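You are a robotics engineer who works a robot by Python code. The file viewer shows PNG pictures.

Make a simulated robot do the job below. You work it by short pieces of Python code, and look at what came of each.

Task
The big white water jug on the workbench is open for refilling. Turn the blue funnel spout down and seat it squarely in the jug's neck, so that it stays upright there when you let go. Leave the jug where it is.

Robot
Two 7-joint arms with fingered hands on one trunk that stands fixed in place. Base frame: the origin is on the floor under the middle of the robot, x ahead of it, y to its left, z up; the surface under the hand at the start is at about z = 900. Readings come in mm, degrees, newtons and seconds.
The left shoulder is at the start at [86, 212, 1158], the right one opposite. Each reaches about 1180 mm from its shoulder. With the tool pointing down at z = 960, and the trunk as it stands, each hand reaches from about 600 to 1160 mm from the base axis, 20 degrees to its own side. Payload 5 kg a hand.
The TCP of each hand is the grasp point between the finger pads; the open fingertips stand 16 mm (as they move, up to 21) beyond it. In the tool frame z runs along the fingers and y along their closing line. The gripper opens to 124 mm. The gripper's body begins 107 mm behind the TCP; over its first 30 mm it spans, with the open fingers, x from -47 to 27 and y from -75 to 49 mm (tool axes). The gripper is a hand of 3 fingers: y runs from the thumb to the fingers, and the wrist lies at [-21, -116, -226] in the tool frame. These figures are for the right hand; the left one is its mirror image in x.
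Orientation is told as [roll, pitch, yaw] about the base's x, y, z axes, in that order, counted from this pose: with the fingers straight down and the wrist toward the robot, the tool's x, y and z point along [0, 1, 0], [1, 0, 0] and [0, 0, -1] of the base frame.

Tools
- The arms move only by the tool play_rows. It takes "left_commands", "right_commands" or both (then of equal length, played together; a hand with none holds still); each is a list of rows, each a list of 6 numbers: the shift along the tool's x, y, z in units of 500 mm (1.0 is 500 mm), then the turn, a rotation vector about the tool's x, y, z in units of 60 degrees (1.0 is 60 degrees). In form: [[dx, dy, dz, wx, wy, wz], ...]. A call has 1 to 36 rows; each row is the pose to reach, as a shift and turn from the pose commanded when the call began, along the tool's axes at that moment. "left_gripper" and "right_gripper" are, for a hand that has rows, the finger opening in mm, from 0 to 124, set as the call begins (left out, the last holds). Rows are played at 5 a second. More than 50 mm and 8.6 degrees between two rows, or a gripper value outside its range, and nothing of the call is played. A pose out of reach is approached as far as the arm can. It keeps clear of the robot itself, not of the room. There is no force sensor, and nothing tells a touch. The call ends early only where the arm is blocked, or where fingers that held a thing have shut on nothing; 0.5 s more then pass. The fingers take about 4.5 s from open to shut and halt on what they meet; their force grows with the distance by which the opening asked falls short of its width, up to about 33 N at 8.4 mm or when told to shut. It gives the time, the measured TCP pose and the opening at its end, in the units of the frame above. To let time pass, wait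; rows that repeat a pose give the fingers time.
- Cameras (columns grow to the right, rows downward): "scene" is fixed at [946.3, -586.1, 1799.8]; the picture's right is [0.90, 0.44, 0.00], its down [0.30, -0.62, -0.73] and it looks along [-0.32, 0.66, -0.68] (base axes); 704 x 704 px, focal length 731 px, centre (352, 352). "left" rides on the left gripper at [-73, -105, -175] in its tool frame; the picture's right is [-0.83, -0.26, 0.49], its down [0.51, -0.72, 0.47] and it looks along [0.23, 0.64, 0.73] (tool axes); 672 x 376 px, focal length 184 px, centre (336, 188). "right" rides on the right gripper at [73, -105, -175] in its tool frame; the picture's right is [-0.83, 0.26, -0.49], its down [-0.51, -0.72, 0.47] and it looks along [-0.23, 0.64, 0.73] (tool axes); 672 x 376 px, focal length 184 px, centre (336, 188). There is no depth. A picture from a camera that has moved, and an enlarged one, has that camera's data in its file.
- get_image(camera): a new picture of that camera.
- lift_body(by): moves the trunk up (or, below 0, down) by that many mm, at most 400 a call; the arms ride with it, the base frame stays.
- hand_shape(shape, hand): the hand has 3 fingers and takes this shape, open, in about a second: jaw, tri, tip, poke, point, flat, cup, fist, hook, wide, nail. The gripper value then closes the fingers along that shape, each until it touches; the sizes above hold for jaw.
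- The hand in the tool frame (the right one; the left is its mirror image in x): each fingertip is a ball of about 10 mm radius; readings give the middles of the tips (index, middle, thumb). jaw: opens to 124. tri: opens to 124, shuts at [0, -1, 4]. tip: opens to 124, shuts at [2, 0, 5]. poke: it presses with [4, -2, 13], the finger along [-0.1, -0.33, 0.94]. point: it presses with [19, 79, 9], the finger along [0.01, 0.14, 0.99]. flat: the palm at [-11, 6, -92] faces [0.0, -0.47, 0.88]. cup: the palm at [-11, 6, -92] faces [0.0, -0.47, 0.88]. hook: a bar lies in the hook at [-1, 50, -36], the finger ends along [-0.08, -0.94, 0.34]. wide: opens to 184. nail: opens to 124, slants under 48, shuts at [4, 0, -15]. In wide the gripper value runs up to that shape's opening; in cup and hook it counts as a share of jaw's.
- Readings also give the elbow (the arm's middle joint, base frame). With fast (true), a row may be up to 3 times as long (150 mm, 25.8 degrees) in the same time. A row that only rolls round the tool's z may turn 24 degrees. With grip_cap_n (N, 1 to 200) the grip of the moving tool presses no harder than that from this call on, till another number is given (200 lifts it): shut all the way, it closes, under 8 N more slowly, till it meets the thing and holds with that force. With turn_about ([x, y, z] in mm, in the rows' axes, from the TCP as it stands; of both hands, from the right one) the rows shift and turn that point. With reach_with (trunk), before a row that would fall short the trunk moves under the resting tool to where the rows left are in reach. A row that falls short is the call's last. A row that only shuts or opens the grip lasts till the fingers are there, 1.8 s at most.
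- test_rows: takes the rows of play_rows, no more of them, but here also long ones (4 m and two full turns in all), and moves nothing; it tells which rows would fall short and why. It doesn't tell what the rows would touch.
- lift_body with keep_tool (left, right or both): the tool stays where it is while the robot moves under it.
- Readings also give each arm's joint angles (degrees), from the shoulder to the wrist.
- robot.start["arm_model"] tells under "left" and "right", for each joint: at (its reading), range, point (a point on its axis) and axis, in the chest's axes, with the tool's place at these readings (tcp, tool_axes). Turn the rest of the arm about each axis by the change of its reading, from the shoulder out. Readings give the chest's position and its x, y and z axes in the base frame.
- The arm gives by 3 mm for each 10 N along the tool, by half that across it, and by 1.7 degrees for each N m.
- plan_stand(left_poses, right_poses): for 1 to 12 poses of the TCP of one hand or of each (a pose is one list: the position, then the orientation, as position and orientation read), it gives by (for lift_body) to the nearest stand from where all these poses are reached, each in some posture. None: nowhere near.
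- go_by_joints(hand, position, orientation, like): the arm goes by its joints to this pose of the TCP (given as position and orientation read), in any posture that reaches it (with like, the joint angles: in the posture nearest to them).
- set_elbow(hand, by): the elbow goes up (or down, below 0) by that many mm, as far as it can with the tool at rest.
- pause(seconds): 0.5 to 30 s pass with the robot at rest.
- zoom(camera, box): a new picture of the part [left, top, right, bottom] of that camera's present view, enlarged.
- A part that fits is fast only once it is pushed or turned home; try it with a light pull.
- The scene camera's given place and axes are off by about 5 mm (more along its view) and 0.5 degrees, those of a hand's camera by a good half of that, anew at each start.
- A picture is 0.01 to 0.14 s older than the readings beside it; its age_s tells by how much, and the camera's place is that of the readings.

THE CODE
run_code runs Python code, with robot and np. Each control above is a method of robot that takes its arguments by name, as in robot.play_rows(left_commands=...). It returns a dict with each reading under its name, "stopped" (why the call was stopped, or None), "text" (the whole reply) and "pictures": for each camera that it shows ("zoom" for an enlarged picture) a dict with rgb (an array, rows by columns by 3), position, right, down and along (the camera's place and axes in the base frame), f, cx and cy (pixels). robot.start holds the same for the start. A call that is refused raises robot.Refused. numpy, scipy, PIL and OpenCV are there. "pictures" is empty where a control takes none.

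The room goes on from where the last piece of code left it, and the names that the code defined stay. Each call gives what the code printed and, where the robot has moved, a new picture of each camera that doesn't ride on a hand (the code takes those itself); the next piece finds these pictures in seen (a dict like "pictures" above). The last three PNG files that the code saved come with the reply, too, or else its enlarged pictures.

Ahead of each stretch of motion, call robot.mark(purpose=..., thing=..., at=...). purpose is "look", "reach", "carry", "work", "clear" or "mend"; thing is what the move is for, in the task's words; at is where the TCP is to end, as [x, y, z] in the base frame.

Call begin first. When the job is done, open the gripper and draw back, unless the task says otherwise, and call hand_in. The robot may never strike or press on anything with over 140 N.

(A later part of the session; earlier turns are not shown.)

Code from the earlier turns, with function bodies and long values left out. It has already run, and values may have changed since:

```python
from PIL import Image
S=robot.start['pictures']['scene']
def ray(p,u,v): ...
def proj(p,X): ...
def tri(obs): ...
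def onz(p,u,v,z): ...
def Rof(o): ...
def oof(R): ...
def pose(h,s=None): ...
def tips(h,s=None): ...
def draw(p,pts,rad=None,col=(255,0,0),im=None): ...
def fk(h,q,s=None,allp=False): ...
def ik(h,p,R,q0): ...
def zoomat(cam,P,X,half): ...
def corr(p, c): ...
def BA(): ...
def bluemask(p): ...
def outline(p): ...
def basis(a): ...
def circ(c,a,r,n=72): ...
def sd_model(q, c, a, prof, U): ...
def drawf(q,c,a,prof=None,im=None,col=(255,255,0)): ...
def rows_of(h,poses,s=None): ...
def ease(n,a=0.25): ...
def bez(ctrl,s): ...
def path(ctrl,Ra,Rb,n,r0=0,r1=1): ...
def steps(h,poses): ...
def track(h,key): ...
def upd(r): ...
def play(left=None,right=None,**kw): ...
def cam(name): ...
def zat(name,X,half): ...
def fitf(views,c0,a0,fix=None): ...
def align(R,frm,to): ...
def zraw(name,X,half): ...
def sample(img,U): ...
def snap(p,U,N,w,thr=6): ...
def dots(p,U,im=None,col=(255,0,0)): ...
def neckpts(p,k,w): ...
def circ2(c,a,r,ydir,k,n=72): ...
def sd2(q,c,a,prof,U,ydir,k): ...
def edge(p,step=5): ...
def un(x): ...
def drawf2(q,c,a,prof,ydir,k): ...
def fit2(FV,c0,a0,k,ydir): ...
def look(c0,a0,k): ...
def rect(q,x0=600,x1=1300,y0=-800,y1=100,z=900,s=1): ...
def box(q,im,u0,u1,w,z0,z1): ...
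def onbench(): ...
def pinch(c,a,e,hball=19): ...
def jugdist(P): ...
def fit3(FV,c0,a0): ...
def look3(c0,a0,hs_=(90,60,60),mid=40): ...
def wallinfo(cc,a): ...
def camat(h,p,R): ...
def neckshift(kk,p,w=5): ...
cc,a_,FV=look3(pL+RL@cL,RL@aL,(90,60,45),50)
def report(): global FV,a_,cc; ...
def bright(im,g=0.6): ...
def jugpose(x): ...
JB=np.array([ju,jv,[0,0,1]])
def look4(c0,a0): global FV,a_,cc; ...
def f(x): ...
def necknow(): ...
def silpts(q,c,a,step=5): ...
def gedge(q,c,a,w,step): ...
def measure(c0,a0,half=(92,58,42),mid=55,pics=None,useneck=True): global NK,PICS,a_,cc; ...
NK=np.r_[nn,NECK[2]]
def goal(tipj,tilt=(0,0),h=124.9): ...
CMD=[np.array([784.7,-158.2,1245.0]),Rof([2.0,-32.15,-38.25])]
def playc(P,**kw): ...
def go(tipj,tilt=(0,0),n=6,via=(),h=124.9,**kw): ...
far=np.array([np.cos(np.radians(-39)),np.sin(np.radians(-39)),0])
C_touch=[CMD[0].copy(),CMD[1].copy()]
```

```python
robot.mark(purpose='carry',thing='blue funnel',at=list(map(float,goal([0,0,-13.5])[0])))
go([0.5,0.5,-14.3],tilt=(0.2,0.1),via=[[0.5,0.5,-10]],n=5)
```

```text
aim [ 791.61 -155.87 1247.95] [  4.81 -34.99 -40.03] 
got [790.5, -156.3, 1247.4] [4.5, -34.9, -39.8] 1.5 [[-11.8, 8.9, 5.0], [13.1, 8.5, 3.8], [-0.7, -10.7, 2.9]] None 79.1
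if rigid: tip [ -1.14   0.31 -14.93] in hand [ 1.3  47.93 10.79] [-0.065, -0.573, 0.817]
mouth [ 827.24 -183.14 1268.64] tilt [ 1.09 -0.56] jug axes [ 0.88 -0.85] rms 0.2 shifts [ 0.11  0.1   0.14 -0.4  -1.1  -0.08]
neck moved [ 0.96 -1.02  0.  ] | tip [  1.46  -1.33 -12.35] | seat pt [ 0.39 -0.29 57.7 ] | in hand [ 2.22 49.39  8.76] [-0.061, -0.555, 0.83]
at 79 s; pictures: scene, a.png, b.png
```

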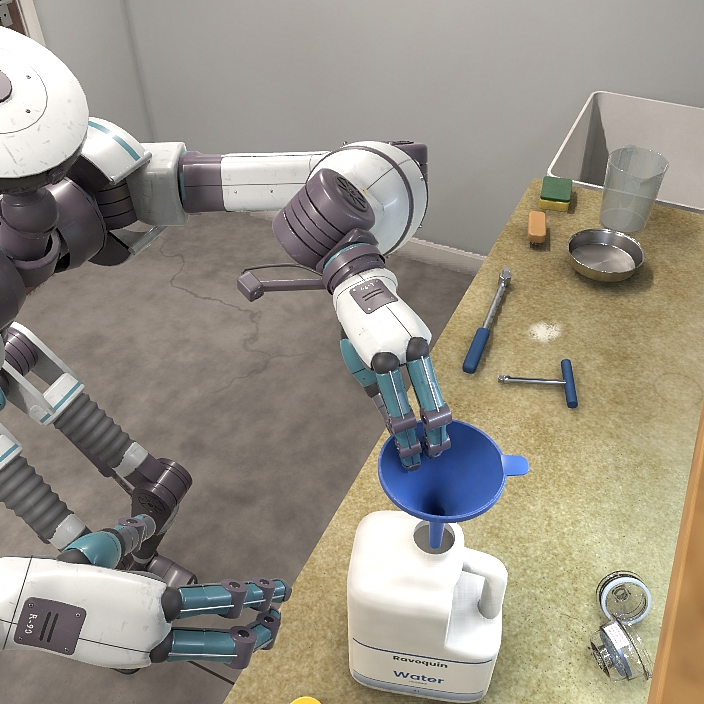

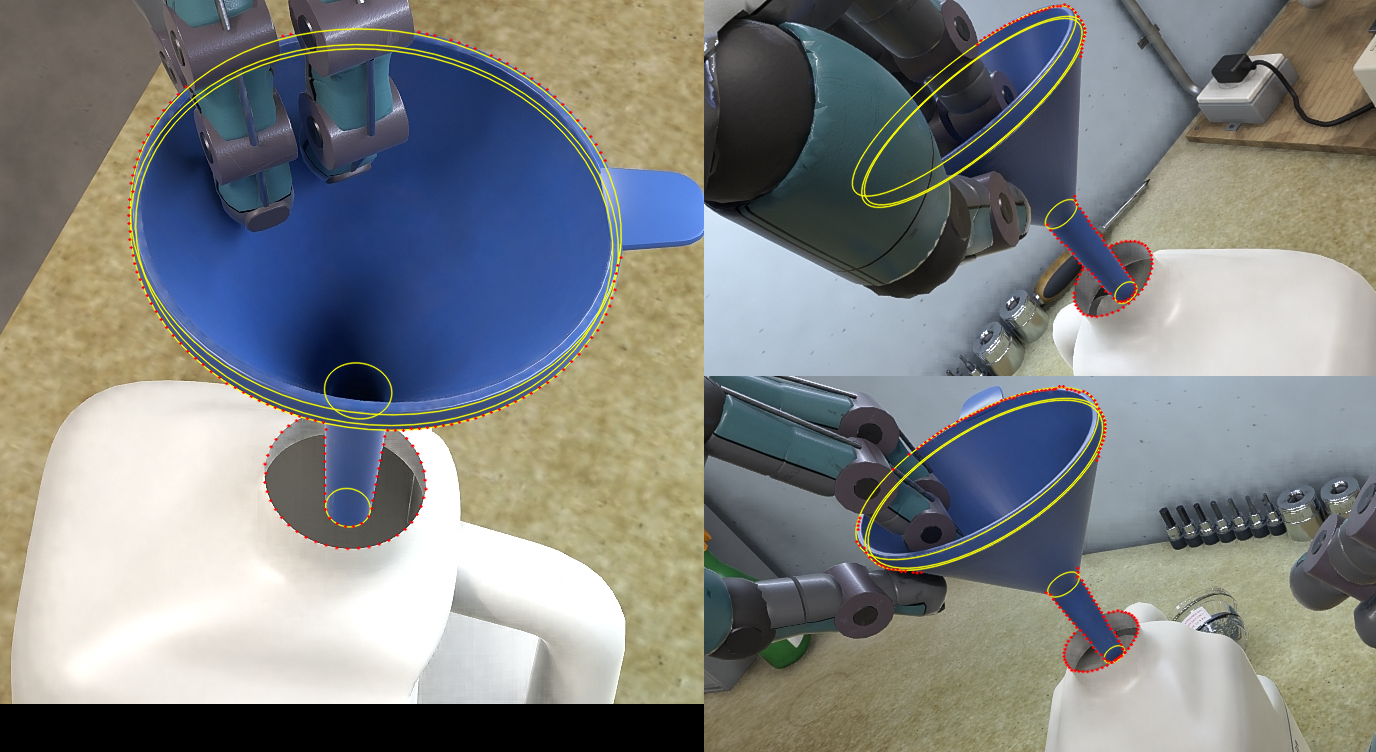

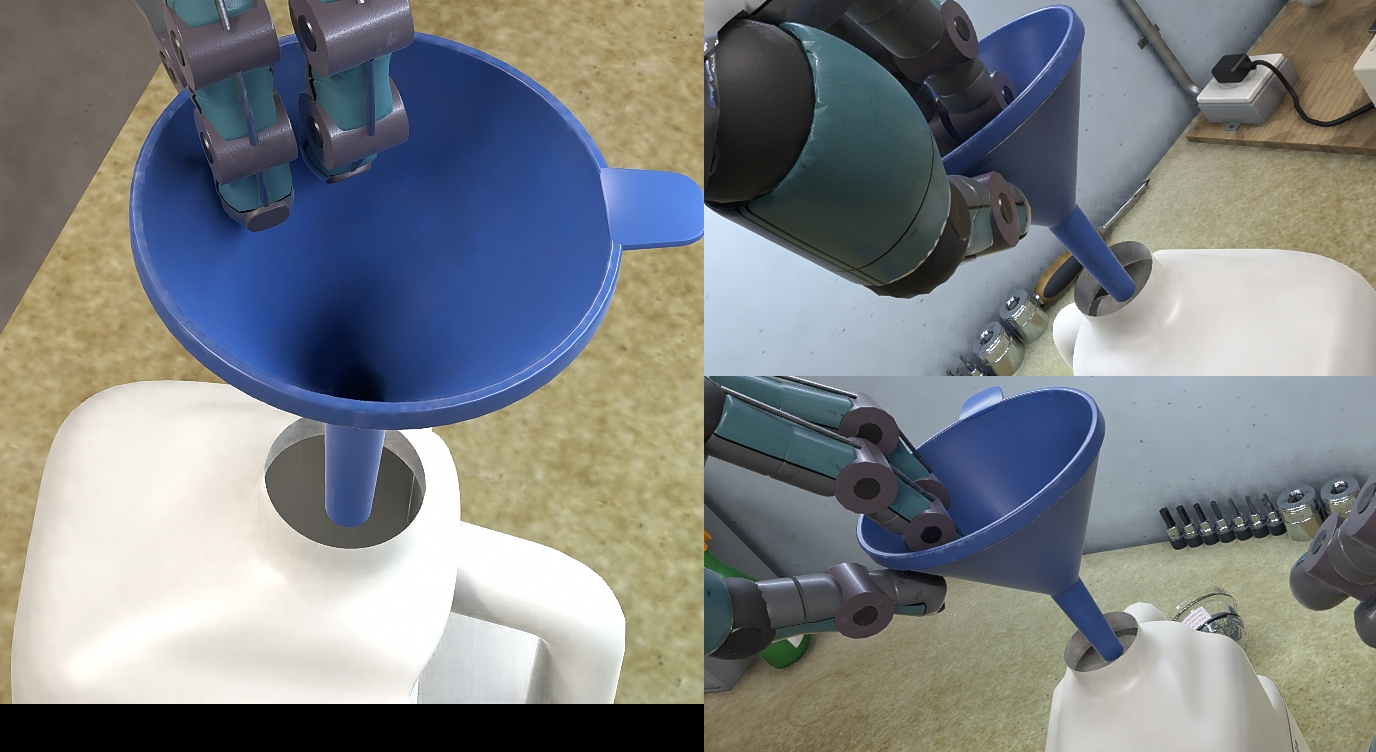

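```python
playc(path([CMD[0],CMD[0]+CMD[1][:,1]*2.3],CMD[1],CMD[1],3),left_gripper=0,grip_cap_n=4)
measure(cc,a_)
```

```text
aim [ 793.05 -157.08 1249.27] [  4.81 -34.99 -40.03] 
got [794.1, -157.7, 1248.1] [4.5, -34.8, -39.8] 1.4 [[-12.2, 10.2, 5.1], [12.0, 8.8, 3.7], [-0.9, -13.1, 4.2]] None 80.2
mouth [ 828.35 -184.85 1268.57] tilt [ 2.   -1.32] jug axes [ 1.53 -1.85] rms 0.18 shifts [ 0.04  0.07 -0.9   0.95  0.1  -0.8 ]
neck moved [ 0.83 -1.22  0.  ] | tip [  3.61  -5.32 -12.34] | seat pt [ 1.75 -3.06 57.66] | in hand [ 0.42 47.56  8.19] [-0.062, -0.536, 0.842]
at 80 s; pictures: scene, a.png, b.png
```

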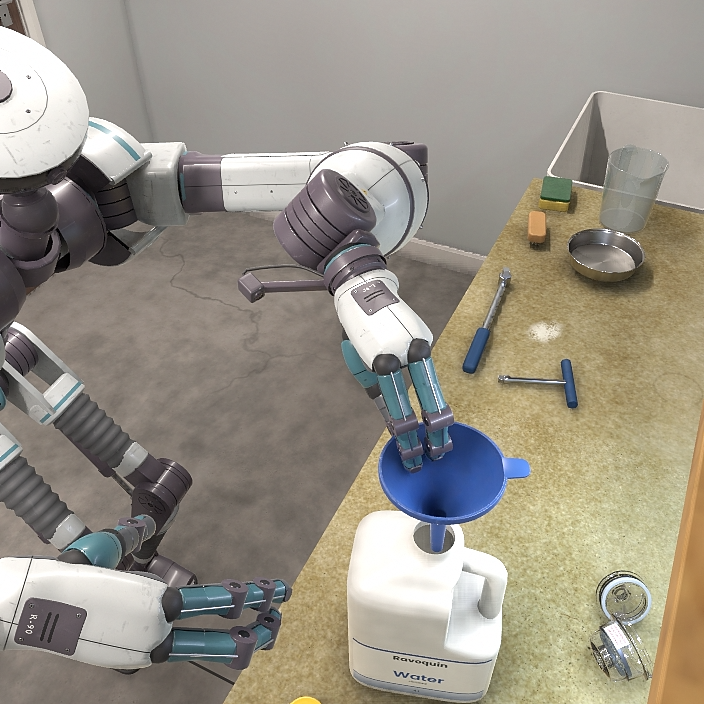

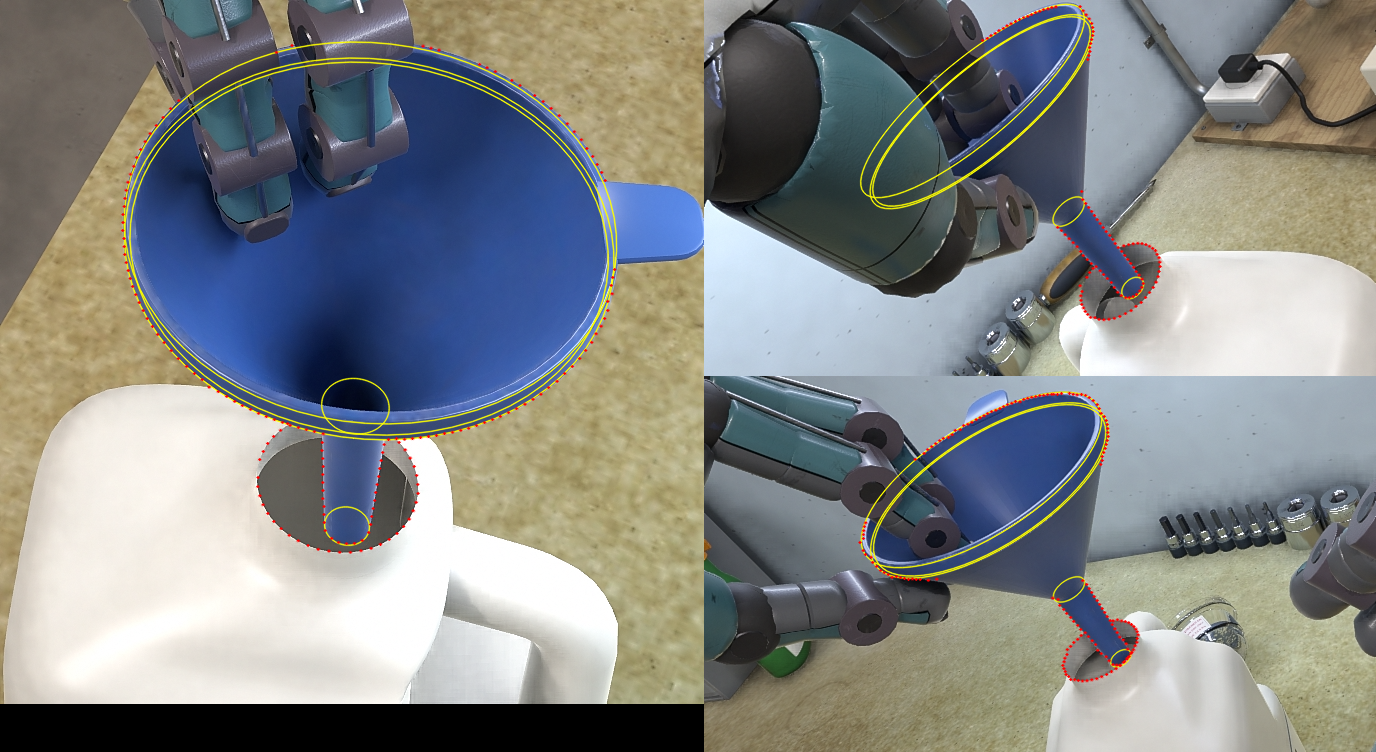

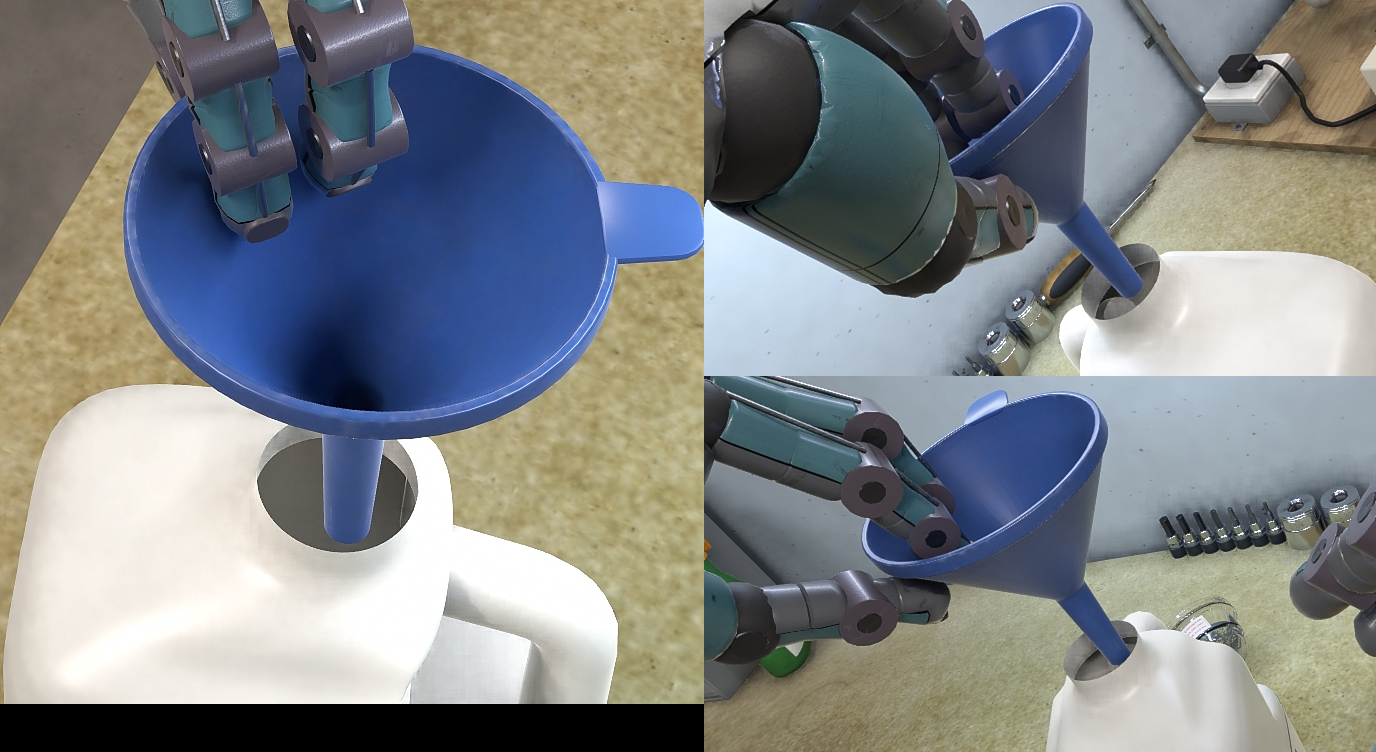

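```python
playc(path([CMD[0],CMD[0]+JB.T@[-0.3,1.0,1.8]],CMD[1],CMD[1],3))
measure(cc,a_)
```

```text
aim [ 792.47 -156.21 1251.07] [  4.81 -34.99 -40.03] 
got [792.7, -156.3, 1250.2] [4.5, -34.7, -39.8] 2.2 [[-12.2, 10.2, 5.1], [12.7, 10.4, 4.8], [-0.9, -13.1, 4.2]] None 81.3
mouth [ 827.76 -185.73 1268.62] tilt [-0.19  0.61] jug axes [0.   0.64] rms 0.22 shifts [ 0.06  0.03 -0.01  0.8   0.12 -0.86]
neck moved [ 0.86 -1.15  0.  ] | tip [ -0.58  -0.63 -12.39] | seat pt [-0.58 -1.41 57.67] | in hand [-1.03 48.12 10.87] [-0.058, -0.577, 0.815]
at 81 s; pictures: scene, a.png, b.png
```

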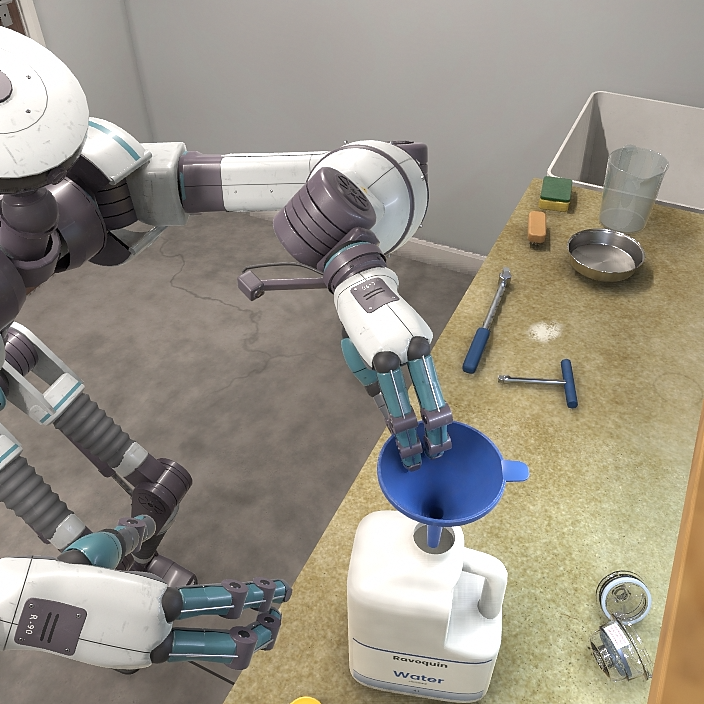

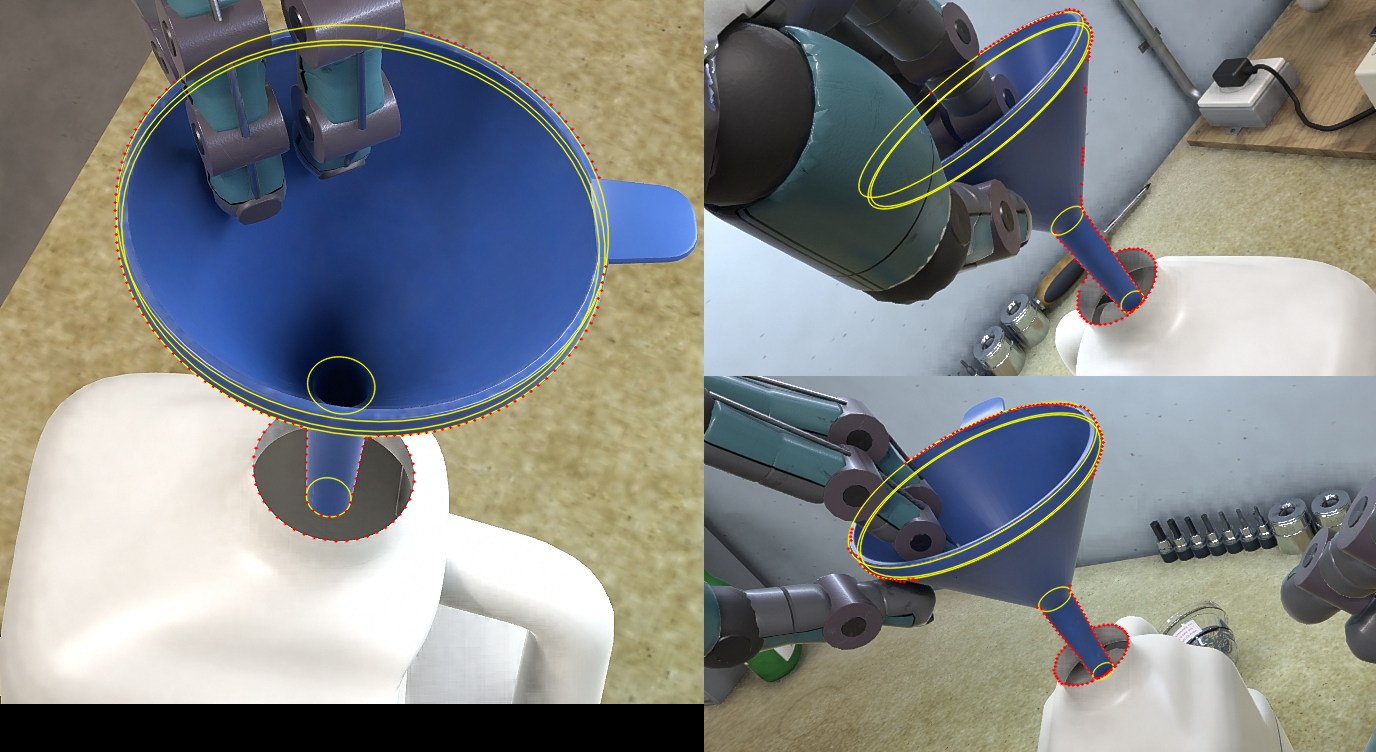

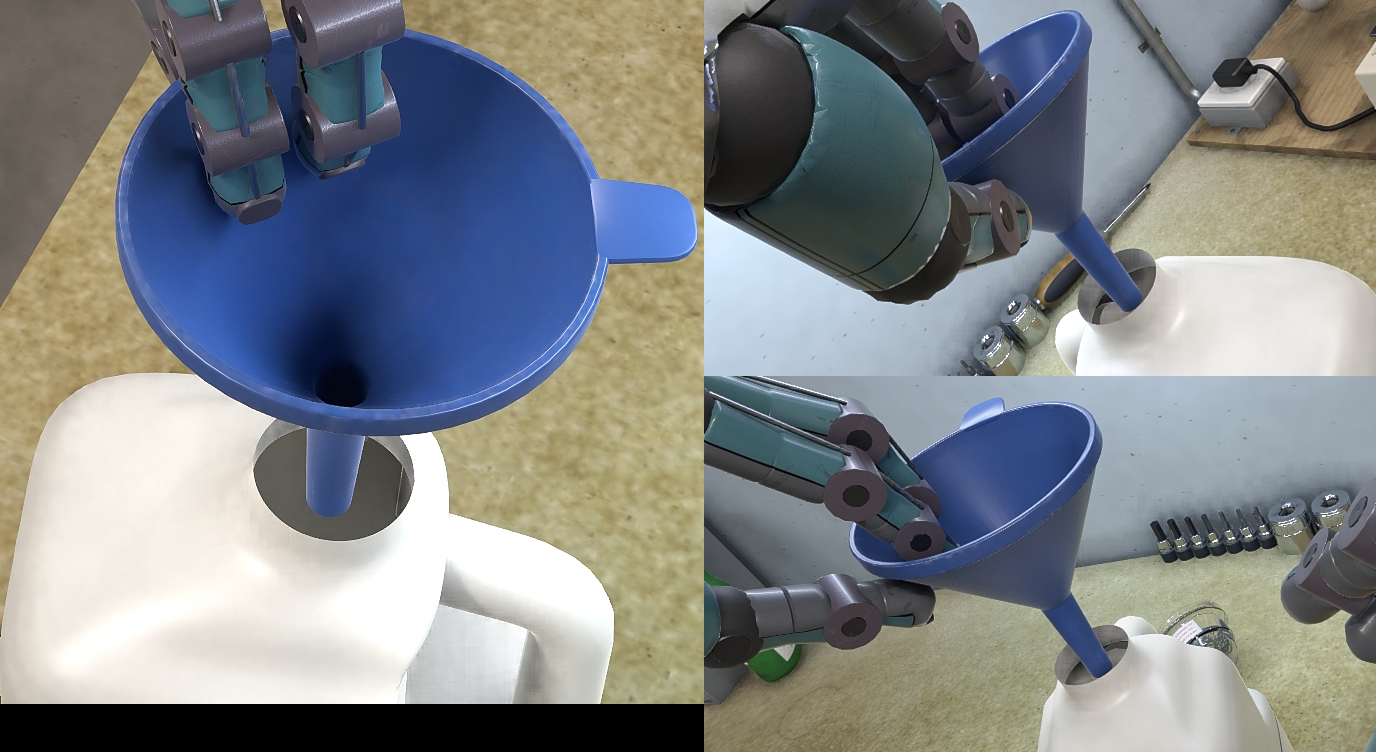

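```python
pL,RL=pose('left');OUT=pL-RL[:,2]*130+[-25,75,0]
robot.mark(purpose='clear',thing='blue funnel',at=list(map(float,OUT)))
playc([tuple(CMD)]*6,left_gripper=14)
measure(cc,a_);wallinfo(cc,a_)
```

```text
aim [ 792.47 -156.21 1251.07] [  4.81 -34.99 -40.03] 
got [792.6, -156.4, 1250.2] [4.5, -34.8, -39.8] 12.8 [[-11.9, 17.0, 4.5], [12.1, 16.6, 5.0], [-0.2, -18.4, 4.0]] None 83.4
mouth [ 827.29 -183.89 1268.52] tilt [-0.1  -0.18] jug axes [-0.15 -0.15] rms 0.2 shifts [ 0.07  0.06 -0.11  0.83 -0.13 -0.81]
neck moved [ 0.86 -1.15  0.  ] | tip [ -0.82  -0.44 -12.5 ] | seat pt [-0.64 -0.26 57.56] | in hand [ 0.28 46.79 10.27] [-0.068, -0.57, 0.819]
h 13.1 r 30.0 off wall -17.1
h 12.1 r 30.5 off wall -17.2
h 32.1 r 57.1 off wall 16.0
at 83 s; pictures: scene, a.png, b.png
```

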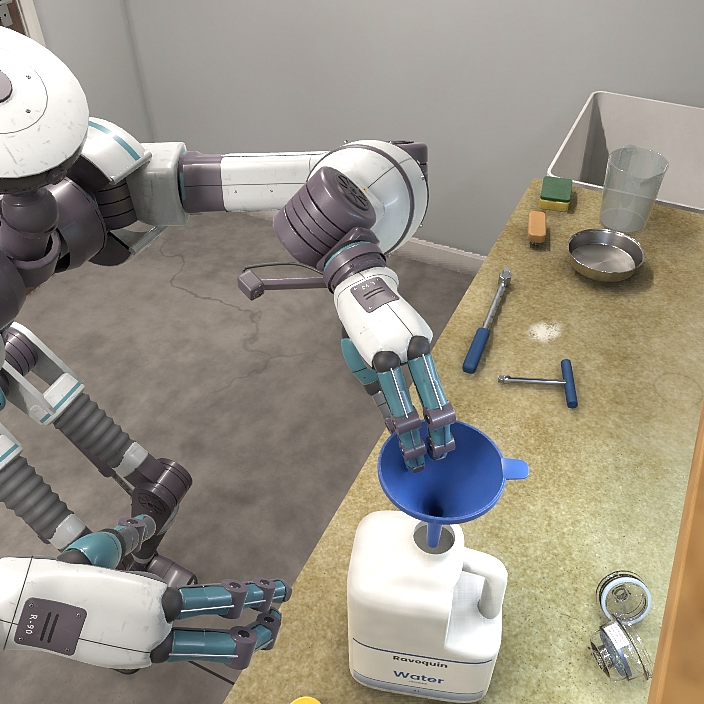

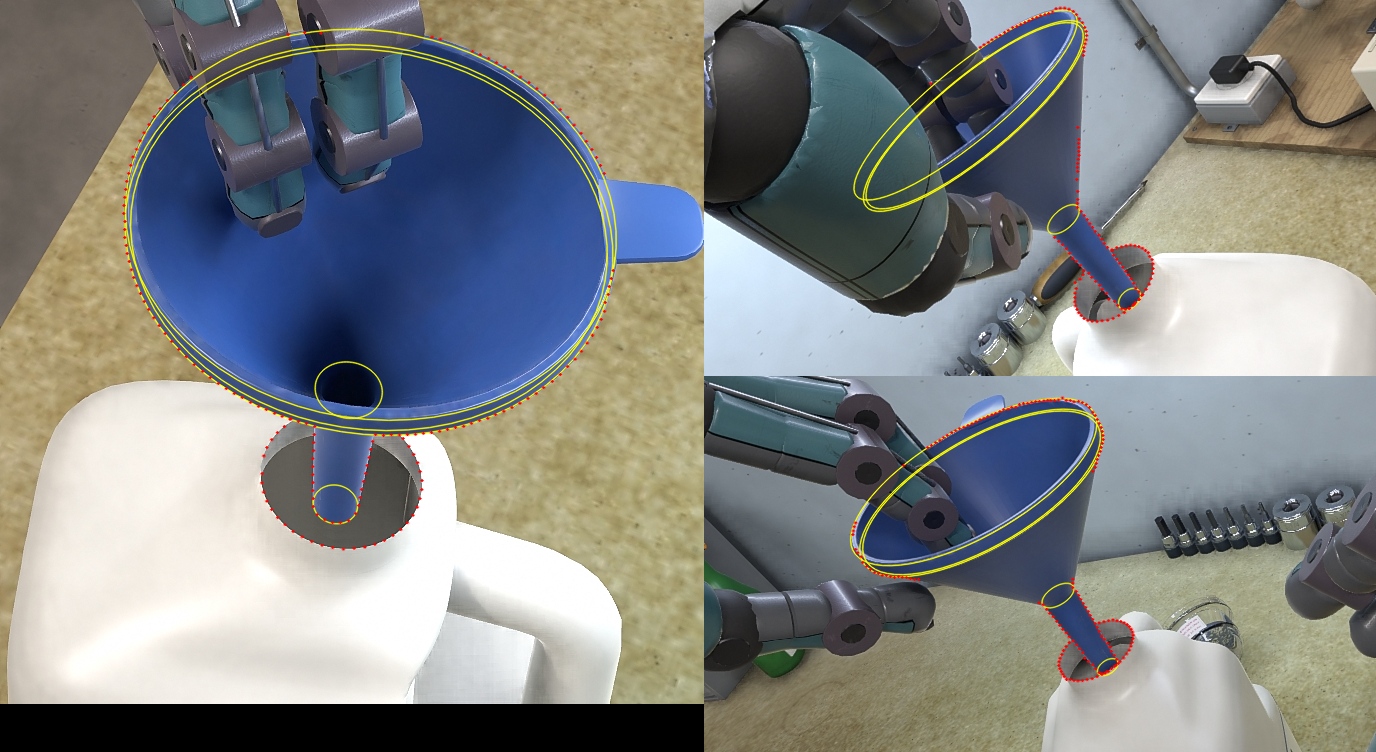

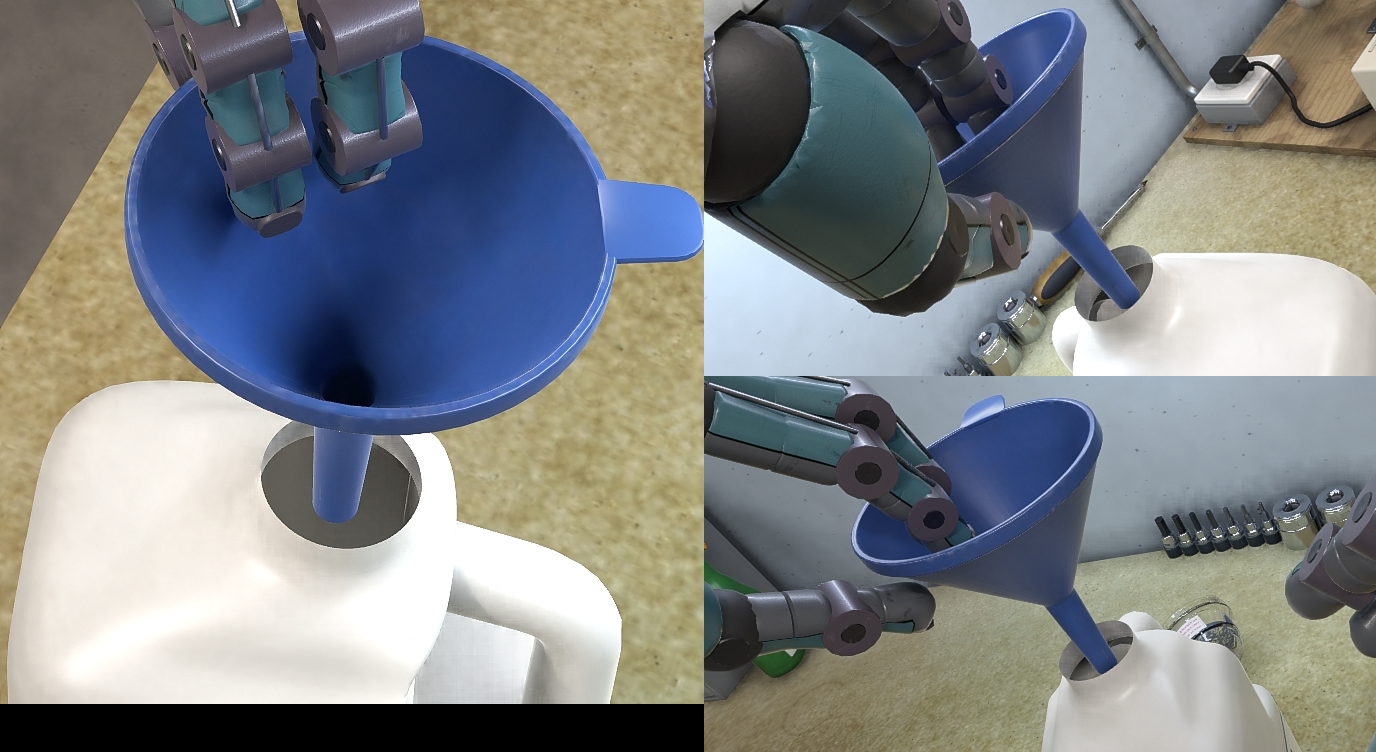

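```python
p0,R_=CMD;zz=R_[:,2]
OUT=p0-zz*110+[-55,95,-15]
P=[(p0,R_)]*5+path([p0,p0-zz*70,p0-zz*115,p0-zz*125,OUT],R_,R_,18)
print(np.array([R_.T@(p-p0) for p,_ in P[5:16]]))
t=robot.test_rows(left_commands=rows_of('left',P))['text'];assert 'every row is in reach' in t,t
robot.mark(purpose='clear',thing='blue funnel',at=list(map(float,OUT)))
playc(P,left_gripper=120,grip_cap_n=200)
measure(cc,a_,half=(92,45,42))
```

```text
[[   0.     -0.     -2.54]
 [   0.     -0.     -9.81]
 [   0.     -0.    -20.93]
 [   0.01   -0.03  -34.56]
 [   0.06   -0.14  -49.1 ]
 [   0.21   -0.47  -63.67]
 [   0.59   -1.34  -78.21]
 [   1.49   -3.38  -92.6 ]
 [   3.45   -7.8  -106.31]
 [   6.93  -15.67 -117.99]
 [  11.59  -26.24 -126.82]]
aim [ 683.41  -27.85 1325.87] [  4.81 -34.99 -40.03] 
got [684.0, -27.4, 1325.3] [4.6, -34.9, -39.9] 117.5 [[-12.3, 66.6, 5.1], [12.1, 70.1, 5.0], [0.0, -71.2, 3.3]] None 90.1
mouth [ 827.42 -183.74 1268.5 ] tilt [-0.17 -0.09] jug axes [-0.19 -0.04] rms 0.23 shifts [ 0.13  0.07  0.41 -0.7  -0.15 -0.81]
neck moved [ 0.97 -0.93  0.  ] | tip [ -0.91  -0.26 -12.51] | seat pt [-0.68 -0.21 57.55] | in hand [-41.24 139.99 164.13] [-0.069, -0.573, 0.817]
at 90 s; pictures: scene, a.png, b.png
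```

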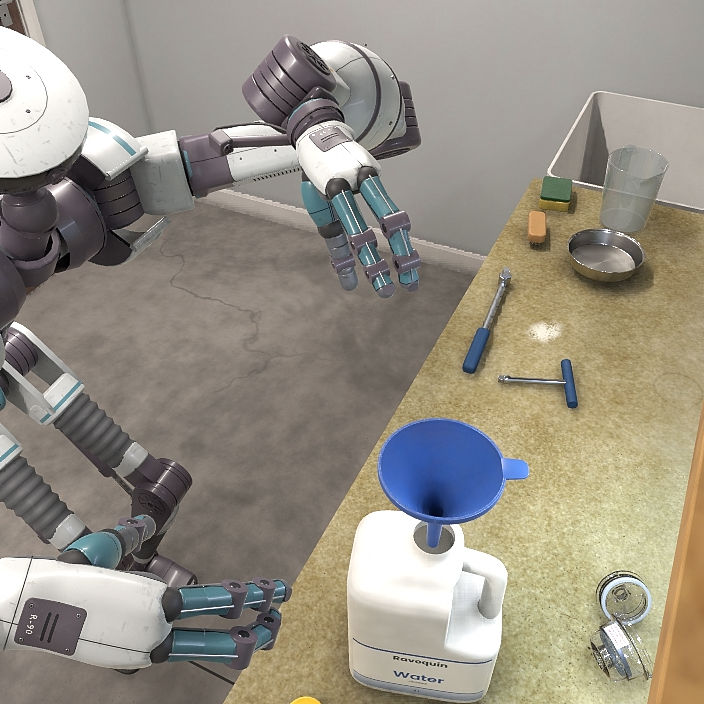

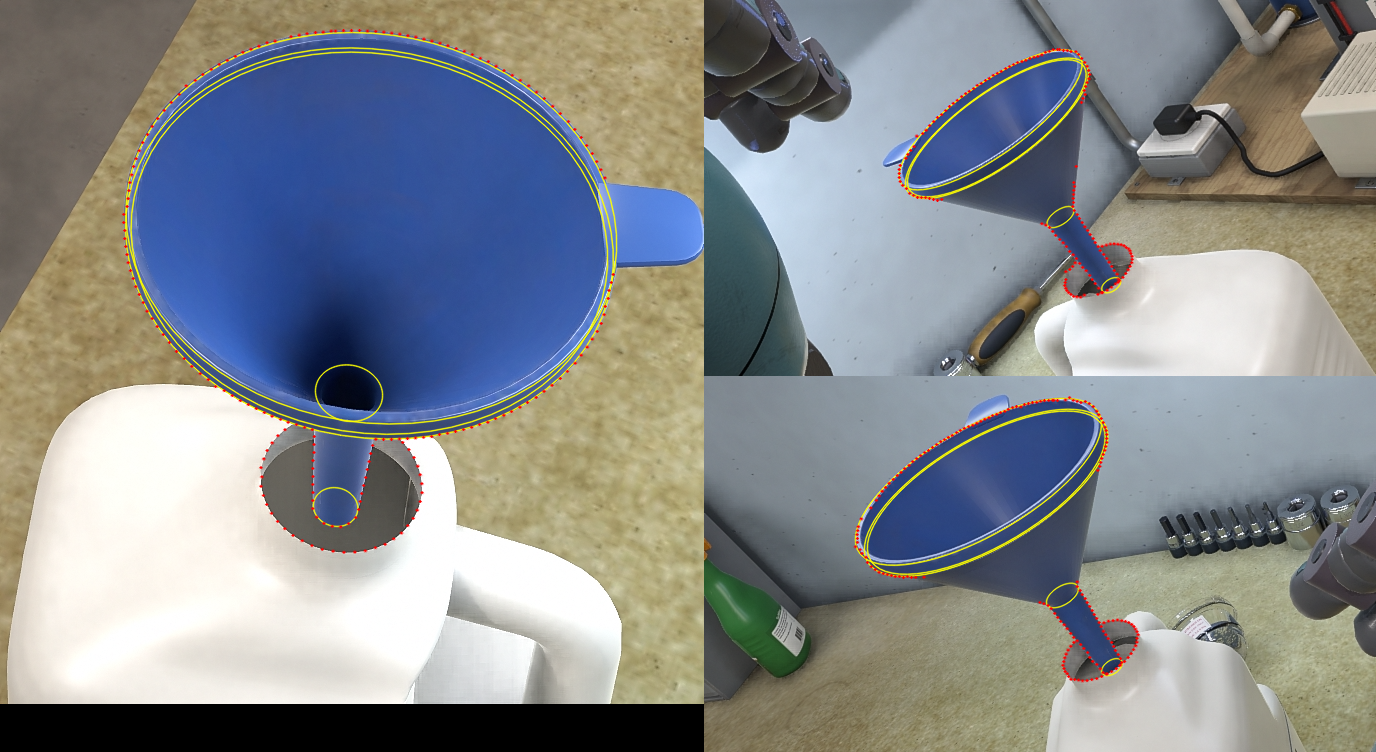

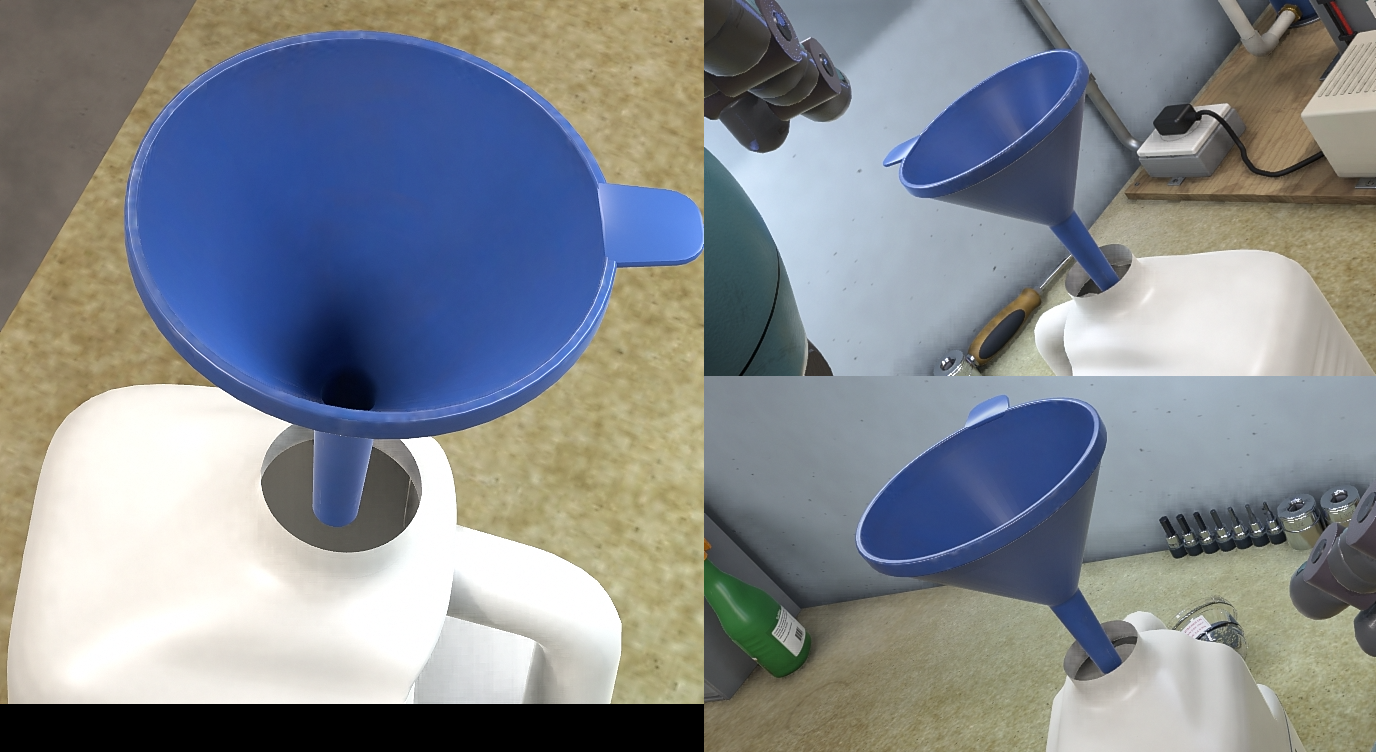

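```python
S9=cam('scene');L9=cam('left');R9=cam('right')
Image.fromarray(np.hstack([S9['rgb'],np.clip(np.abs(S9['rgb'].astype(int)-S['rgb'])*3,0,255).astype(np.uint8)])).save('a.png')
Image.fromarray(np.vstack([L9['rgb'],R9['rgb']])).resize((1176,1316),Image.LANCZOS).save('b.png')
for h in('left','right'): print(h,np.linalg.norm(tips(h)[:,None]-circ(cc,a_,57.4),axis=2).min().round(),round(jugdist(tips(h))))
```

```text
left 131.0 232
right 122.0 142
at 90 s; pictures: a.png, b.png
```

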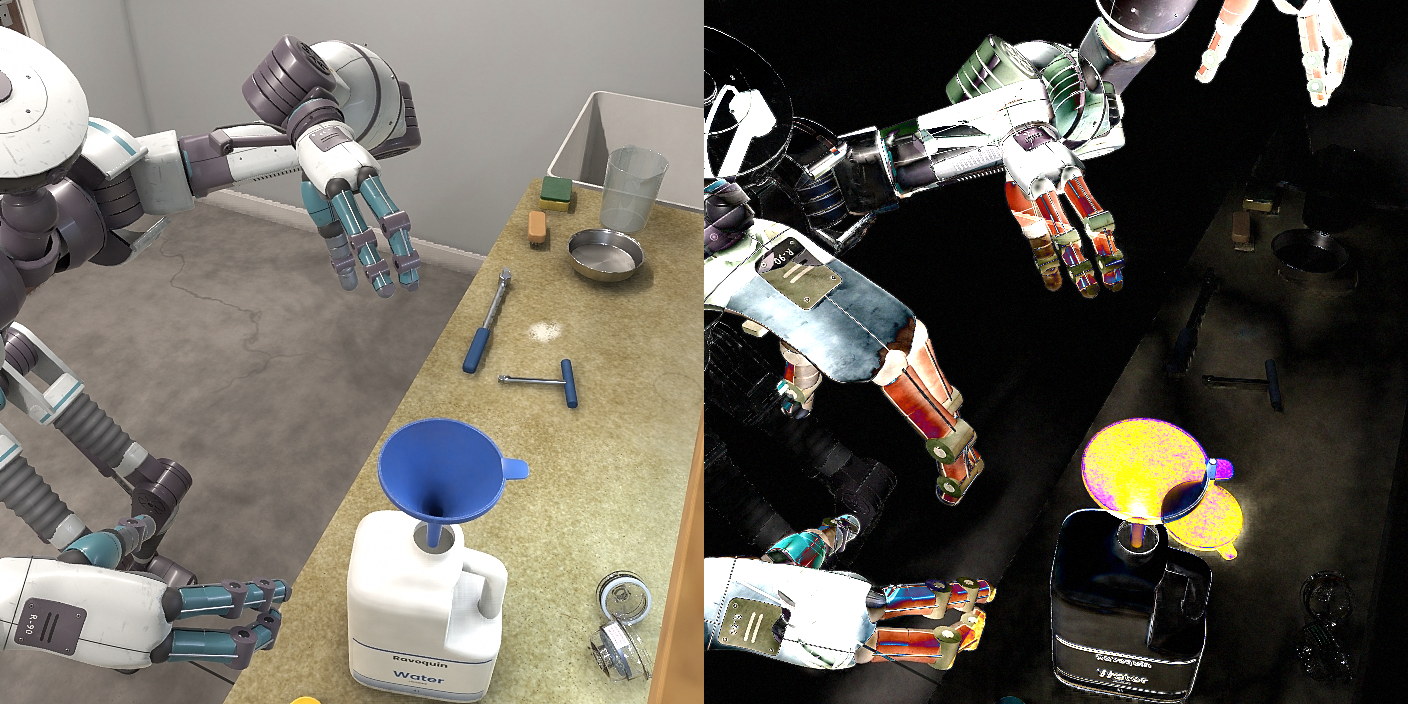

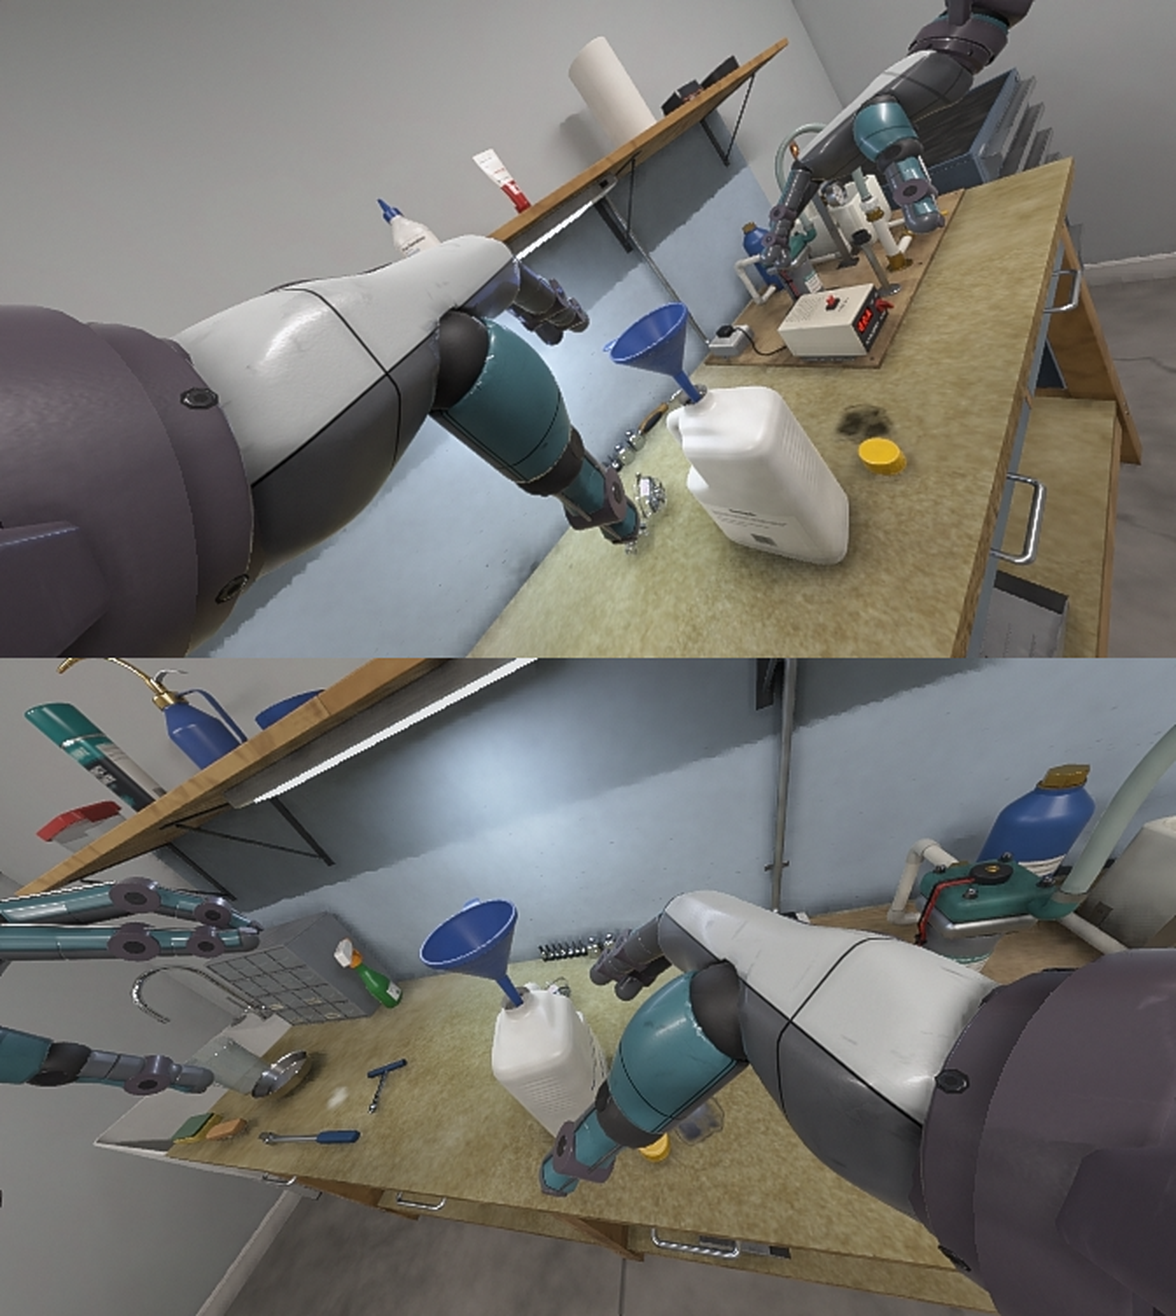

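Request:
hand_in()

```text
Handed in.
```

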